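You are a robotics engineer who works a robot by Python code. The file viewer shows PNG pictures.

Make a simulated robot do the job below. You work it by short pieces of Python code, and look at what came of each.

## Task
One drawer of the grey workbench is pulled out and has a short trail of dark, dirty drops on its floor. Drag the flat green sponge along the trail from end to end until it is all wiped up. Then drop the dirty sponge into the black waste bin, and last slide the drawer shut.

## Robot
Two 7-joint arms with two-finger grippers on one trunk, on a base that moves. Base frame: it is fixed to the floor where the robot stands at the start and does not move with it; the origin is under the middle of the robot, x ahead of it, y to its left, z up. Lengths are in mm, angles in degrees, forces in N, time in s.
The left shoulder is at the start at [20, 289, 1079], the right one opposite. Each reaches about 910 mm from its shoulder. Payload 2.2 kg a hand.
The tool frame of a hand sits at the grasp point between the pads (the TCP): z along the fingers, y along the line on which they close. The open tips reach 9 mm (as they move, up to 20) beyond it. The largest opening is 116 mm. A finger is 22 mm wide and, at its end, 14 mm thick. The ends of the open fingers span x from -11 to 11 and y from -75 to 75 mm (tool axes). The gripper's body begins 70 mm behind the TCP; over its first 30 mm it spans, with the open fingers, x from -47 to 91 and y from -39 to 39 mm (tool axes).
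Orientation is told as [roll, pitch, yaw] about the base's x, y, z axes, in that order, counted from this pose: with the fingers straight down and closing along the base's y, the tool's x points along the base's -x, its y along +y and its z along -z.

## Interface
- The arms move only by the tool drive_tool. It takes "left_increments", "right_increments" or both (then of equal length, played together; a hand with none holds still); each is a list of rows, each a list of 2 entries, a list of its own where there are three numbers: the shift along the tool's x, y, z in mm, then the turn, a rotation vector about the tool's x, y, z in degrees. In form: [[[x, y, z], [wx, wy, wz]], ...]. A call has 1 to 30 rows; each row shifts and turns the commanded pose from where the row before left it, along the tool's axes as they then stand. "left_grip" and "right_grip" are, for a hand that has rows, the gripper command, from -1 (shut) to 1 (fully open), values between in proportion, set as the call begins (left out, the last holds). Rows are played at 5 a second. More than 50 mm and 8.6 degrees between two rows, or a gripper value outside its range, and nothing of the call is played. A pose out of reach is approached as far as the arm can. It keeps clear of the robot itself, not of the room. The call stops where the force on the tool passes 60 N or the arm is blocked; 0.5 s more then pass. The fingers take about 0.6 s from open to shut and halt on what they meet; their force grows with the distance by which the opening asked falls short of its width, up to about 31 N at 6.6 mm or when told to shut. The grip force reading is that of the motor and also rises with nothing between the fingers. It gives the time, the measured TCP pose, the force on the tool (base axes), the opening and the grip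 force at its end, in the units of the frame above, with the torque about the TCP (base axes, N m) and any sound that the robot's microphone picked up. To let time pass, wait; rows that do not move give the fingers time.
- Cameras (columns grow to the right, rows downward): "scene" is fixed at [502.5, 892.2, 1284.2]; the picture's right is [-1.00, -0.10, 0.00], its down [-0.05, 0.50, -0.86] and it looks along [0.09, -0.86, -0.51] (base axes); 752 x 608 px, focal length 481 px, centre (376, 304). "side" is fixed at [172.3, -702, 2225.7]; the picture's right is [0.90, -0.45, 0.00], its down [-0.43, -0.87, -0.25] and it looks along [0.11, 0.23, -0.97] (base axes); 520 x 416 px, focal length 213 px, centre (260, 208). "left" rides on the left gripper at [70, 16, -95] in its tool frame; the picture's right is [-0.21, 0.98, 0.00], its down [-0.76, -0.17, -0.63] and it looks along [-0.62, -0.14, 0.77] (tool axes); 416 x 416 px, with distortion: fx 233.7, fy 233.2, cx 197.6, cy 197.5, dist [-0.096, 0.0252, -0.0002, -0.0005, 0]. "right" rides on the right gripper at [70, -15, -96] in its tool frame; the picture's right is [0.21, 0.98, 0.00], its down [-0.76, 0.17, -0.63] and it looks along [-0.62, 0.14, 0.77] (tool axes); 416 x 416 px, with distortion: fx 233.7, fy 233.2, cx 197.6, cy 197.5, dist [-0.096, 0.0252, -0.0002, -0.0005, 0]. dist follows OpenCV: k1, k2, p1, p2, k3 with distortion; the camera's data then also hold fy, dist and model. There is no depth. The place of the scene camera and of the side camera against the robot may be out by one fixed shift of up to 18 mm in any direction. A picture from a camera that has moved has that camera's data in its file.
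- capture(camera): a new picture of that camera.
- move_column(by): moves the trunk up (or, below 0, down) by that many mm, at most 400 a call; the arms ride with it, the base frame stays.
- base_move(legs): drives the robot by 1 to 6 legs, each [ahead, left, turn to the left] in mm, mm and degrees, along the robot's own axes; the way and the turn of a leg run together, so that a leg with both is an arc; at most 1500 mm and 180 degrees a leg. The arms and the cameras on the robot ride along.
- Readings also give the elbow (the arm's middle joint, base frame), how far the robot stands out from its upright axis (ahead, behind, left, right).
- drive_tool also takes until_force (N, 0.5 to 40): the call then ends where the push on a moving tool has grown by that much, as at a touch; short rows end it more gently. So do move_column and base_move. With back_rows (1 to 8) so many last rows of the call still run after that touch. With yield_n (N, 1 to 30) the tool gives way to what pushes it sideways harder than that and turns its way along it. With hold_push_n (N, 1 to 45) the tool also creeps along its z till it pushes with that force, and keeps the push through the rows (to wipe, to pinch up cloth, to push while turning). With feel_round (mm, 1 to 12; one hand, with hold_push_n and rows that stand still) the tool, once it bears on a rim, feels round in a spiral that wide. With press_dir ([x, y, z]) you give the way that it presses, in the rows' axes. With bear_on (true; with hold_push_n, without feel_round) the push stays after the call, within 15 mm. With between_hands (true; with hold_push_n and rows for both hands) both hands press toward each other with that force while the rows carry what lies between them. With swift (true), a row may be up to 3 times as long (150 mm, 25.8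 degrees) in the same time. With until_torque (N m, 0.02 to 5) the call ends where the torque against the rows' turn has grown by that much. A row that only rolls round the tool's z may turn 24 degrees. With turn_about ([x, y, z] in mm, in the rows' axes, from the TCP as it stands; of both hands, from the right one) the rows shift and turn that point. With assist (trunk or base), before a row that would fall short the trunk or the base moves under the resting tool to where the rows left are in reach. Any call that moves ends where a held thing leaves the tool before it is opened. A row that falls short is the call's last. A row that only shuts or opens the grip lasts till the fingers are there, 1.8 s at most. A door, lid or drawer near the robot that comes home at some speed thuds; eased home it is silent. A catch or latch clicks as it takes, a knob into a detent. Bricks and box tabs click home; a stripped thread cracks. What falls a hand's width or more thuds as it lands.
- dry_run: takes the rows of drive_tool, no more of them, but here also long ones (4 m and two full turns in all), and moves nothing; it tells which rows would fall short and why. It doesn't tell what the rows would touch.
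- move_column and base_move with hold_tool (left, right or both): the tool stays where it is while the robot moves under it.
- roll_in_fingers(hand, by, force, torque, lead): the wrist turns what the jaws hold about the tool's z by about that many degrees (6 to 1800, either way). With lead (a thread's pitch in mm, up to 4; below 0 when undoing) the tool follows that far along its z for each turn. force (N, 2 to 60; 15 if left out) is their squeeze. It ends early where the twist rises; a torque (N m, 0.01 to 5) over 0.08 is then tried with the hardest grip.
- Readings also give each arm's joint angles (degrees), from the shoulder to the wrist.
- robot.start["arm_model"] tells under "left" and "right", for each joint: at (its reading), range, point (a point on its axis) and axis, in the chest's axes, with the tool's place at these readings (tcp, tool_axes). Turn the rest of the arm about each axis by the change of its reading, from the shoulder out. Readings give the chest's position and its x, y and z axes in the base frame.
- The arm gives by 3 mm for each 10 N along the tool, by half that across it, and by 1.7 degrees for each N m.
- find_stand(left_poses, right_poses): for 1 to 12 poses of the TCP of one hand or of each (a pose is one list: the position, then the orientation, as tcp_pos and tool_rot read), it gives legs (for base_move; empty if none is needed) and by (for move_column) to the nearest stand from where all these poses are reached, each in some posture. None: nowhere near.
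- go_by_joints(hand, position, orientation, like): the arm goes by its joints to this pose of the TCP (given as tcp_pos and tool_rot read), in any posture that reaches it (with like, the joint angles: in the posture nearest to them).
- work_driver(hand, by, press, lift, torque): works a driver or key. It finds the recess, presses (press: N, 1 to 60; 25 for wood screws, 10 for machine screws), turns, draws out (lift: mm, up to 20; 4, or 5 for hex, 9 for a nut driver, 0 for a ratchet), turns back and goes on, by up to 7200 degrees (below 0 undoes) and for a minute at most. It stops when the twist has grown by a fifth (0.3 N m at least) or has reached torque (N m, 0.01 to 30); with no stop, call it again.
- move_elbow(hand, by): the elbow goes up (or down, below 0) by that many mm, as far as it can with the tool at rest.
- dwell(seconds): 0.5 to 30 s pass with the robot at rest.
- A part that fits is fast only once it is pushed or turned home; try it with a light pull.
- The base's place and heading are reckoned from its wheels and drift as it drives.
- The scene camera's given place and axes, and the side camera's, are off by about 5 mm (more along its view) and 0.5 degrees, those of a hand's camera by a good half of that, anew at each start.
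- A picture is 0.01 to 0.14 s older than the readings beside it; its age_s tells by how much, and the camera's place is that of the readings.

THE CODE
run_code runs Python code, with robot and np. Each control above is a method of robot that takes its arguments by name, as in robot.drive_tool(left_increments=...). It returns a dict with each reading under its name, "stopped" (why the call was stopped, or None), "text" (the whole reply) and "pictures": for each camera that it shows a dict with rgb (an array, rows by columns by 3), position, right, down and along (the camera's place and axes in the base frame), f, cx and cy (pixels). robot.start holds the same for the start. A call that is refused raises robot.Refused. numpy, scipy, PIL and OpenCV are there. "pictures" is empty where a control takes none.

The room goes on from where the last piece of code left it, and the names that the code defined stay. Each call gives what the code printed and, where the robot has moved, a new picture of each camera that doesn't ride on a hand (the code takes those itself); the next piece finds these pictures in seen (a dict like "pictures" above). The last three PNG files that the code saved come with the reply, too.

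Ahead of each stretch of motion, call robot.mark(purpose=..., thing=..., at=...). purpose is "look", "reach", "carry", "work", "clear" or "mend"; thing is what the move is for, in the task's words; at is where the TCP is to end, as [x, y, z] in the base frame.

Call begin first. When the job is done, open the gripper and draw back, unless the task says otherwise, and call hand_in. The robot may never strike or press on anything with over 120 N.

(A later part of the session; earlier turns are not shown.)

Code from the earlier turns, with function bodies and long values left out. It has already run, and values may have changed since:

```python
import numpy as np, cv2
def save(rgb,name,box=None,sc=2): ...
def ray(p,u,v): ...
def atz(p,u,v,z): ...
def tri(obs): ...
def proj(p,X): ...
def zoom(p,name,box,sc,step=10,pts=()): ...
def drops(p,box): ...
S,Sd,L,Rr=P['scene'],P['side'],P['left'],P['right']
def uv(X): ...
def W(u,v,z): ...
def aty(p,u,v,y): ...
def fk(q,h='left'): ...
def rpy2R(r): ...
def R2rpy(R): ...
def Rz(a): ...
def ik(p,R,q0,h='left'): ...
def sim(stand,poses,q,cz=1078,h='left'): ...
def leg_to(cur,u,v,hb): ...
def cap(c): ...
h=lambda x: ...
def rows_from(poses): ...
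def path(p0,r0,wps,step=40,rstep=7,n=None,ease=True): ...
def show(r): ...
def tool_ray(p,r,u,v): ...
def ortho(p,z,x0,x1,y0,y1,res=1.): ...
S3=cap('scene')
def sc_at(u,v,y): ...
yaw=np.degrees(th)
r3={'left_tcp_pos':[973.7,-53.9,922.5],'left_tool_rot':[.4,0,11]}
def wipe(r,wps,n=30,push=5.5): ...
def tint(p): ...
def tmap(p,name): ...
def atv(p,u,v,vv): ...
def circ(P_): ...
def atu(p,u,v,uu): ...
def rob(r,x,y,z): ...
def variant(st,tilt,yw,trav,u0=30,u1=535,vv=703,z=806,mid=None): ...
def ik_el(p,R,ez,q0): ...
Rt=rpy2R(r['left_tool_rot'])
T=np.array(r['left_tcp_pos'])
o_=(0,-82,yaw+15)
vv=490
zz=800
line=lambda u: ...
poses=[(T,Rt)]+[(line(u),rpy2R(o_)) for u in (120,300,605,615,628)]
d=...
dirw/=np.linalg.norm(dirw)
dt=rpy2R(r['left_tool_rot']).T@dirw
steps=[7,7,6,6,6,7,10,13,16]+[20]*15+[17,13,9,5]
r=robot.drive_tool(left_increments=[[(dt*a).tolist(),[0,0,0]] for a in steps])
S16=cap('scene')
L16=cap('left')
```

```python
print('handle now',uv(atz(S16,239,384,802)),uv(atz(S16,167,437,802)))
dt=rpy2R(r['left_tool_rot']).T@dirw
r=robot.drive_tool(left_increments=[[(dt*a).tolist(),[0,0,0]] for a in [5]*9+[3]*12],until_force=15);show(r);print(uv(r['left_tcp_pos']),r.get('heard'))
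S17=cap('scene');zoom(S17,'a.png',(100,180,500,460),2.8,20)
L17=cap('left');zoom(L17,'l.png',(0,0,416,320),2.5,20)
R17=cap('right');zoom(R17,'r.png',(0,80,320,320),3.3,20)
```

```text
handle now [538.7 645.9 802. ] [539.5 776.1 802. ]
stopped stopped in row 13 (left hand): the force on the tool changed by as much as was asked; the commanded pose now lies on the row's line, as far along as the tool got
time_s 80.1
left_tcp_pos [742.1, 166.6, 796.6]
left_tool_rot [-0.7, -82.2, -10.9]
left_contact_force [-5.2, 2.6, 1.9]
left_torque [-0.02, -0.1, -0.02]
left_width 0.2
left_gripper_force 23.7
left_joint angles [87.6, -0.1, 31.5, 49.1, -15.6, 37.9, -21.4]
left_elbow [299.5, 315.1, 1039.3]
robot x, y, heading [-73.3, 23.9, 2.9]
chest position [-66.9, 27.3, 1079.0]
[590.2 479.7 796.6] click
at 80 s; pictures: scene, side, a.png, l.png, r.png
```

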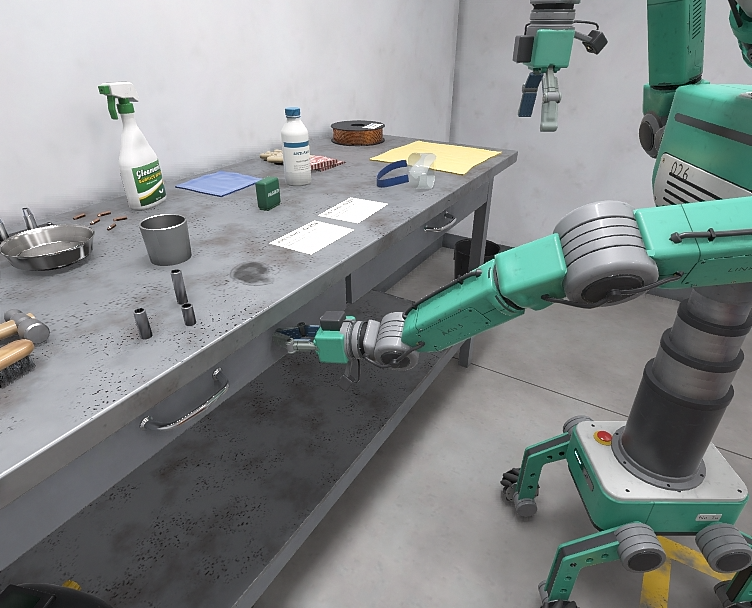

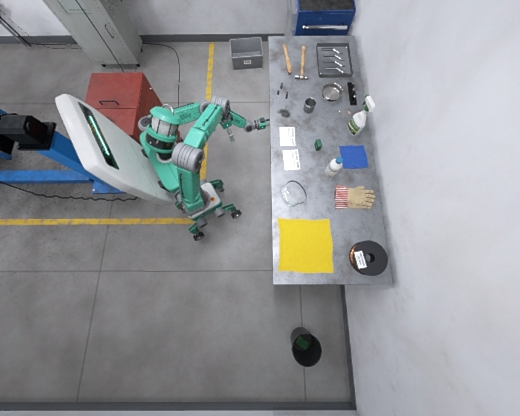

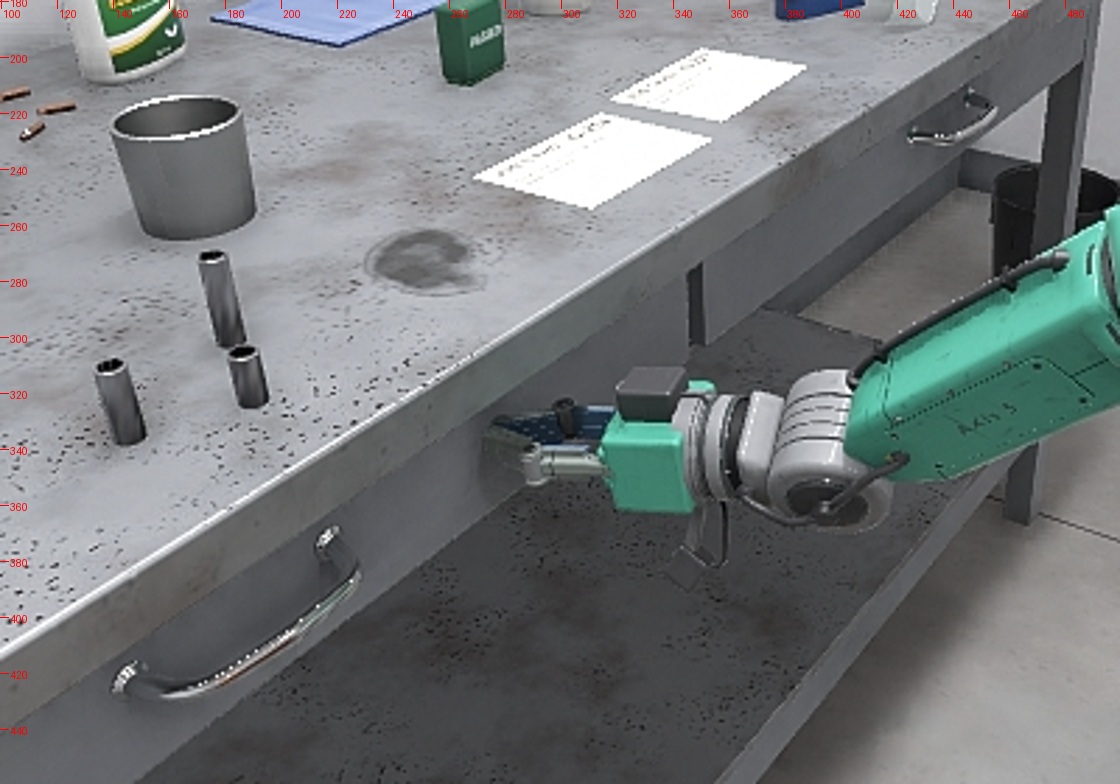

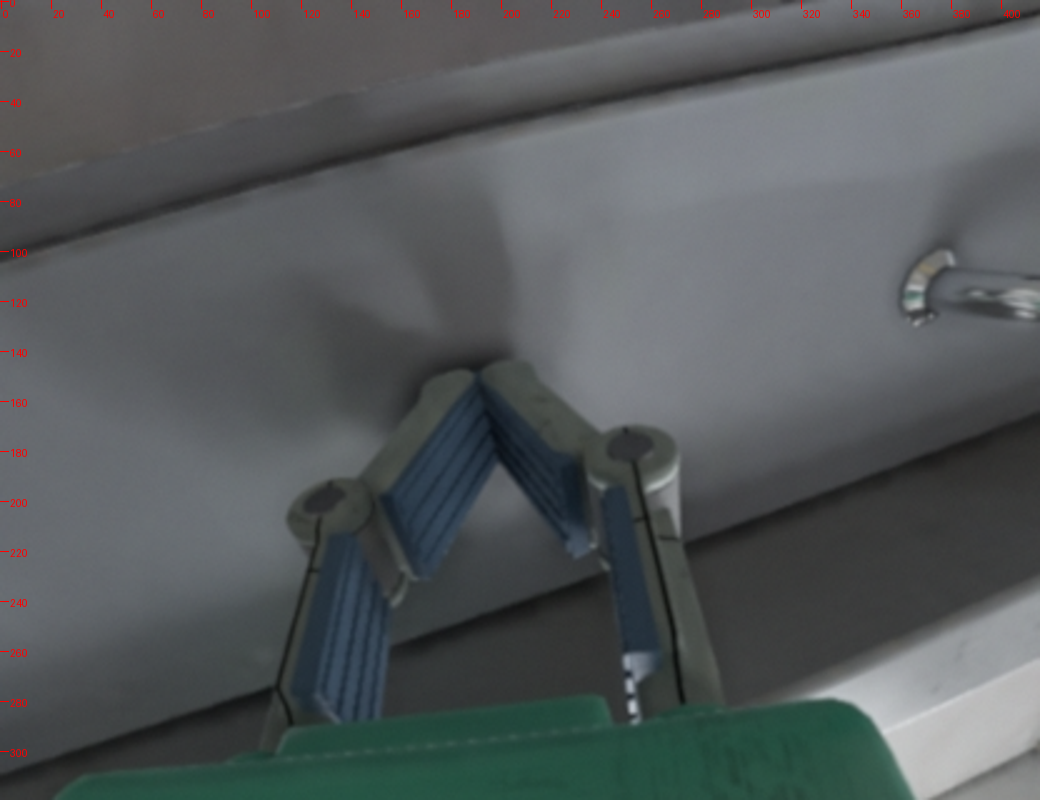

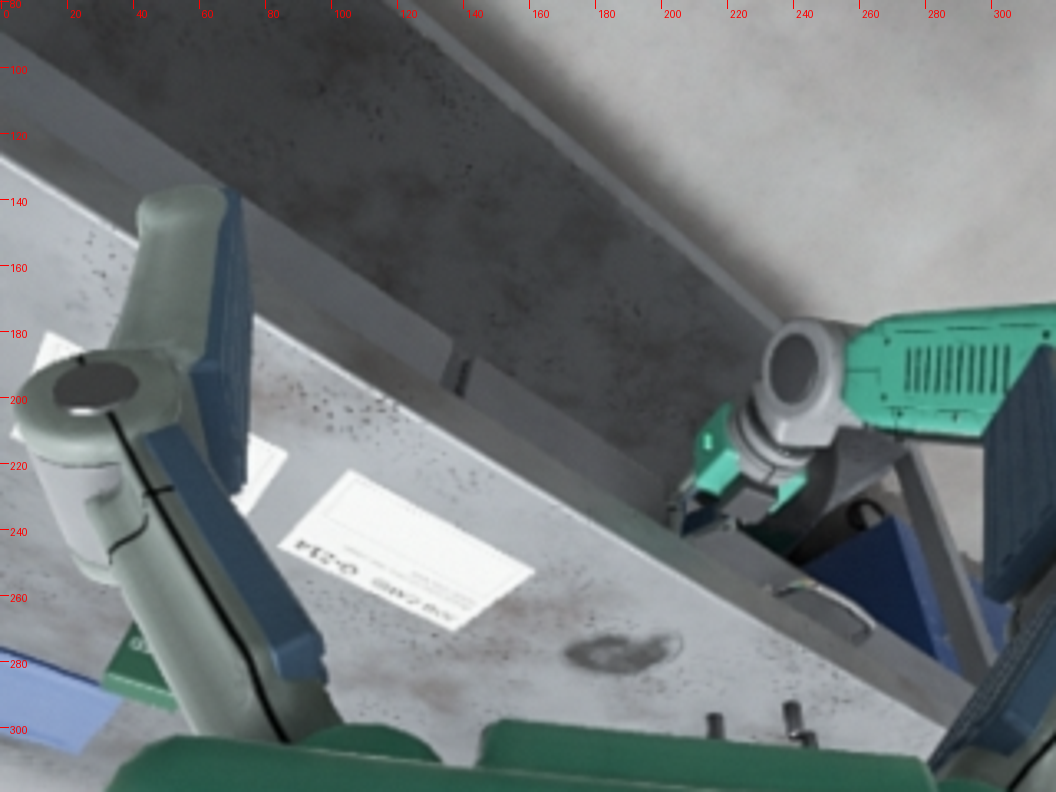

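```python
a=[uv(atz(R17,u,v,735))[:2] for u,v in [(10,95.5),(80,147.5),(134,186.5),(145,194),(170,212),(198,231.5)]];print(a)
hh=[uv(atz(S17,u,v,802))[0] for u,v in [(216.5,373.5),(145.5,422),(424.5,228)]];print(hh)
if abs(a[2][0]-a[3][0])<4:
    robot.mark(purpose='clear',thing='drawer',at=W(400,480,830).tolist())
    rows=path(r['left_tcp_pos'],r['left_tool_rot'],[(W(500,478,803),r['left_tool_rot']),(W(400,480,830),r['left_tool_rot'])],step=38)
    r=robot.drive_tool(left_increments=rows,left_grip=1);show(r);print(r.get('heard'))
S18=cap('scene');zoom(S18,'a.png',(300,230,420,330),8,20)
R18=cap('right');zoom(R18,'r.png',(80,140,220,250),7,20)
Sd18=cap('side');save(np.hstack([Sd['rgb'][20:380,250:400],Sd18['rgb'][20:380,250:400]]),'b.png',sc=3)
```

```text
[array([597.3, -99.6]), array([612.3,  75.5]), array([624.4, 239.2]), array([626.1, 276.1]), array([633.4, 369.1]), array([640.8, 486.5])]
[np.float64(587.9), np.float64(588.8), np.float64(594.2)]
stopped None
time_s 81.8
left_tcp_pos [572.2, 248.8, 830.5]
left_tool_rot [-1.0, -82.0, -10.5]
left_contact_force [0.5, -0.5, 0.1]
left_torque [-0.01, 0.0, 0.0]
left_width 114.4
left_gripper_force 0.1
left_joint angles [106.3, 18.7, 25.8, 103.0, -18.8, 66.5, -26.9]
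left_elbow [270.7, 437.1, 1150.7]
robot x, y, heading [-73.3, 24.0, 2.9]
chest position [-66.6, 27.7, 1078.9]
None
at 82 s; pictures: scene, side, a.png, r.png, b.png
```

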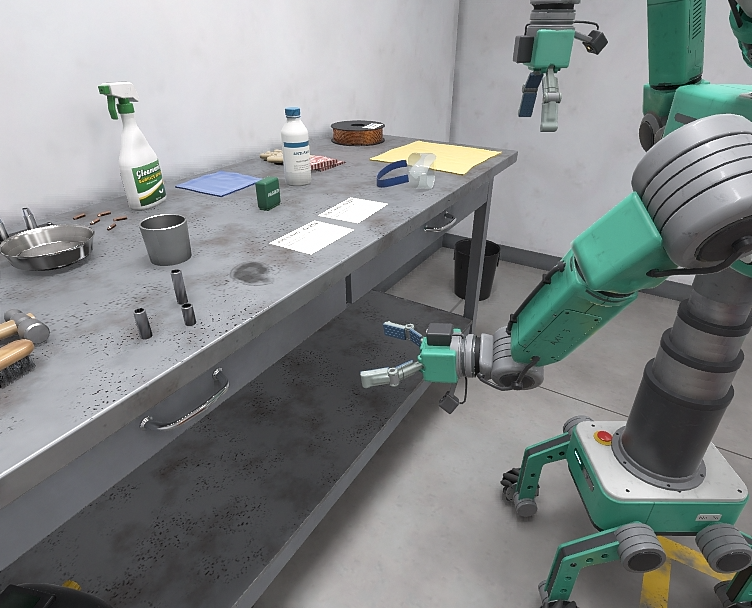

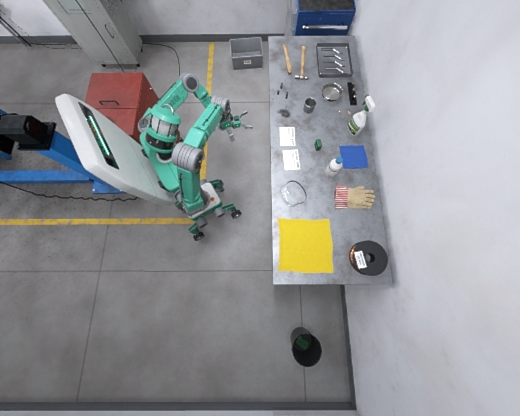

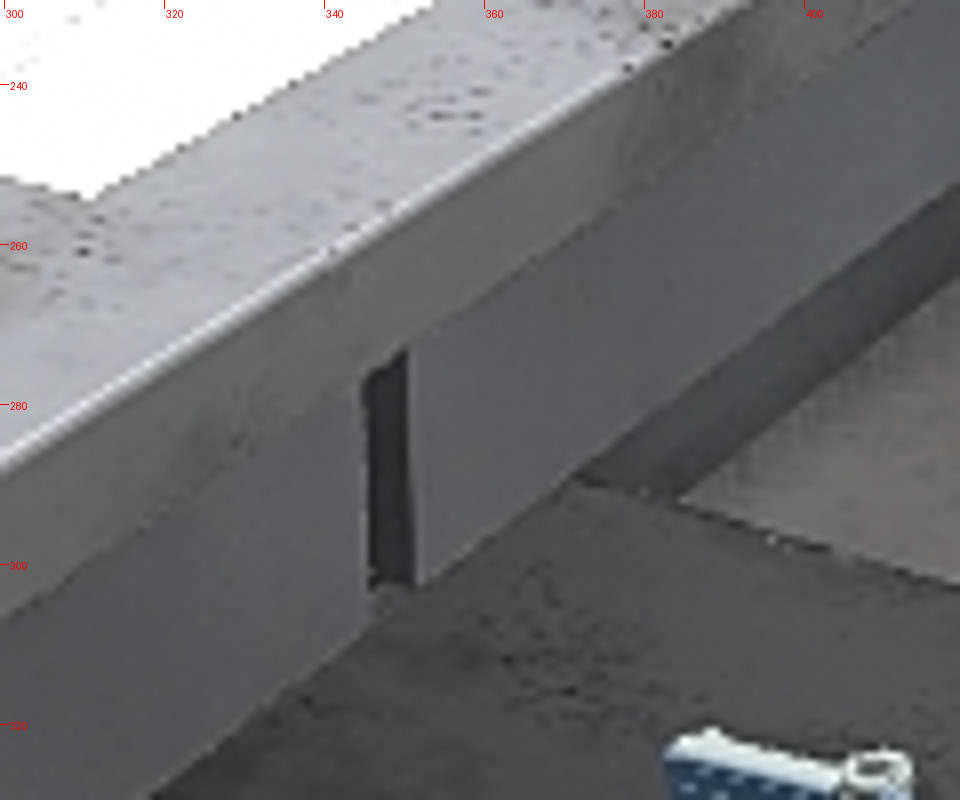

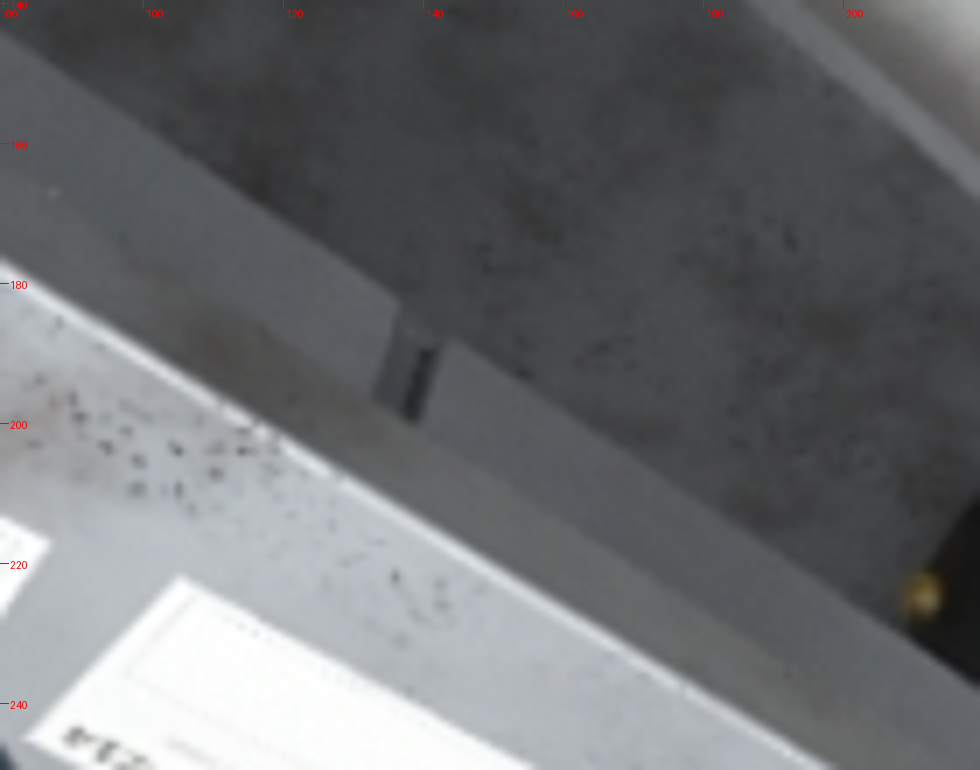

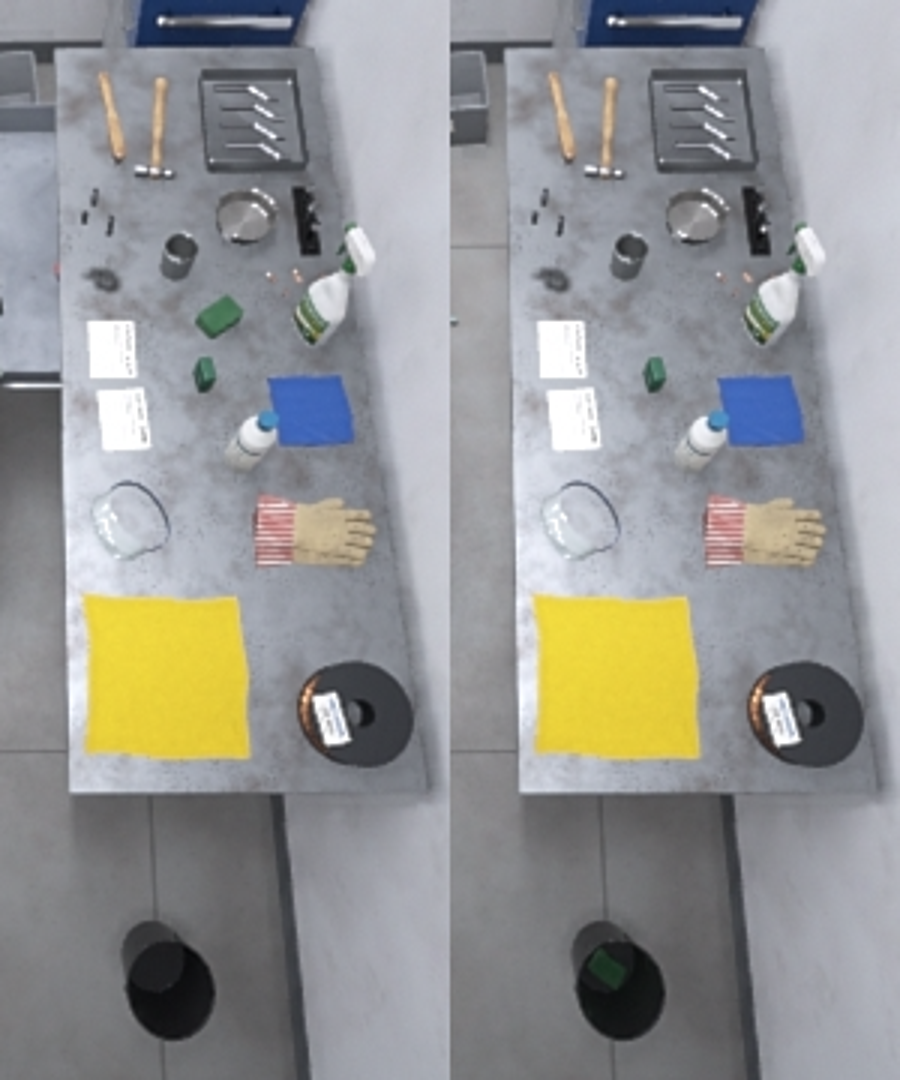

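Request:
hand_in()

```text
Handed in.
```

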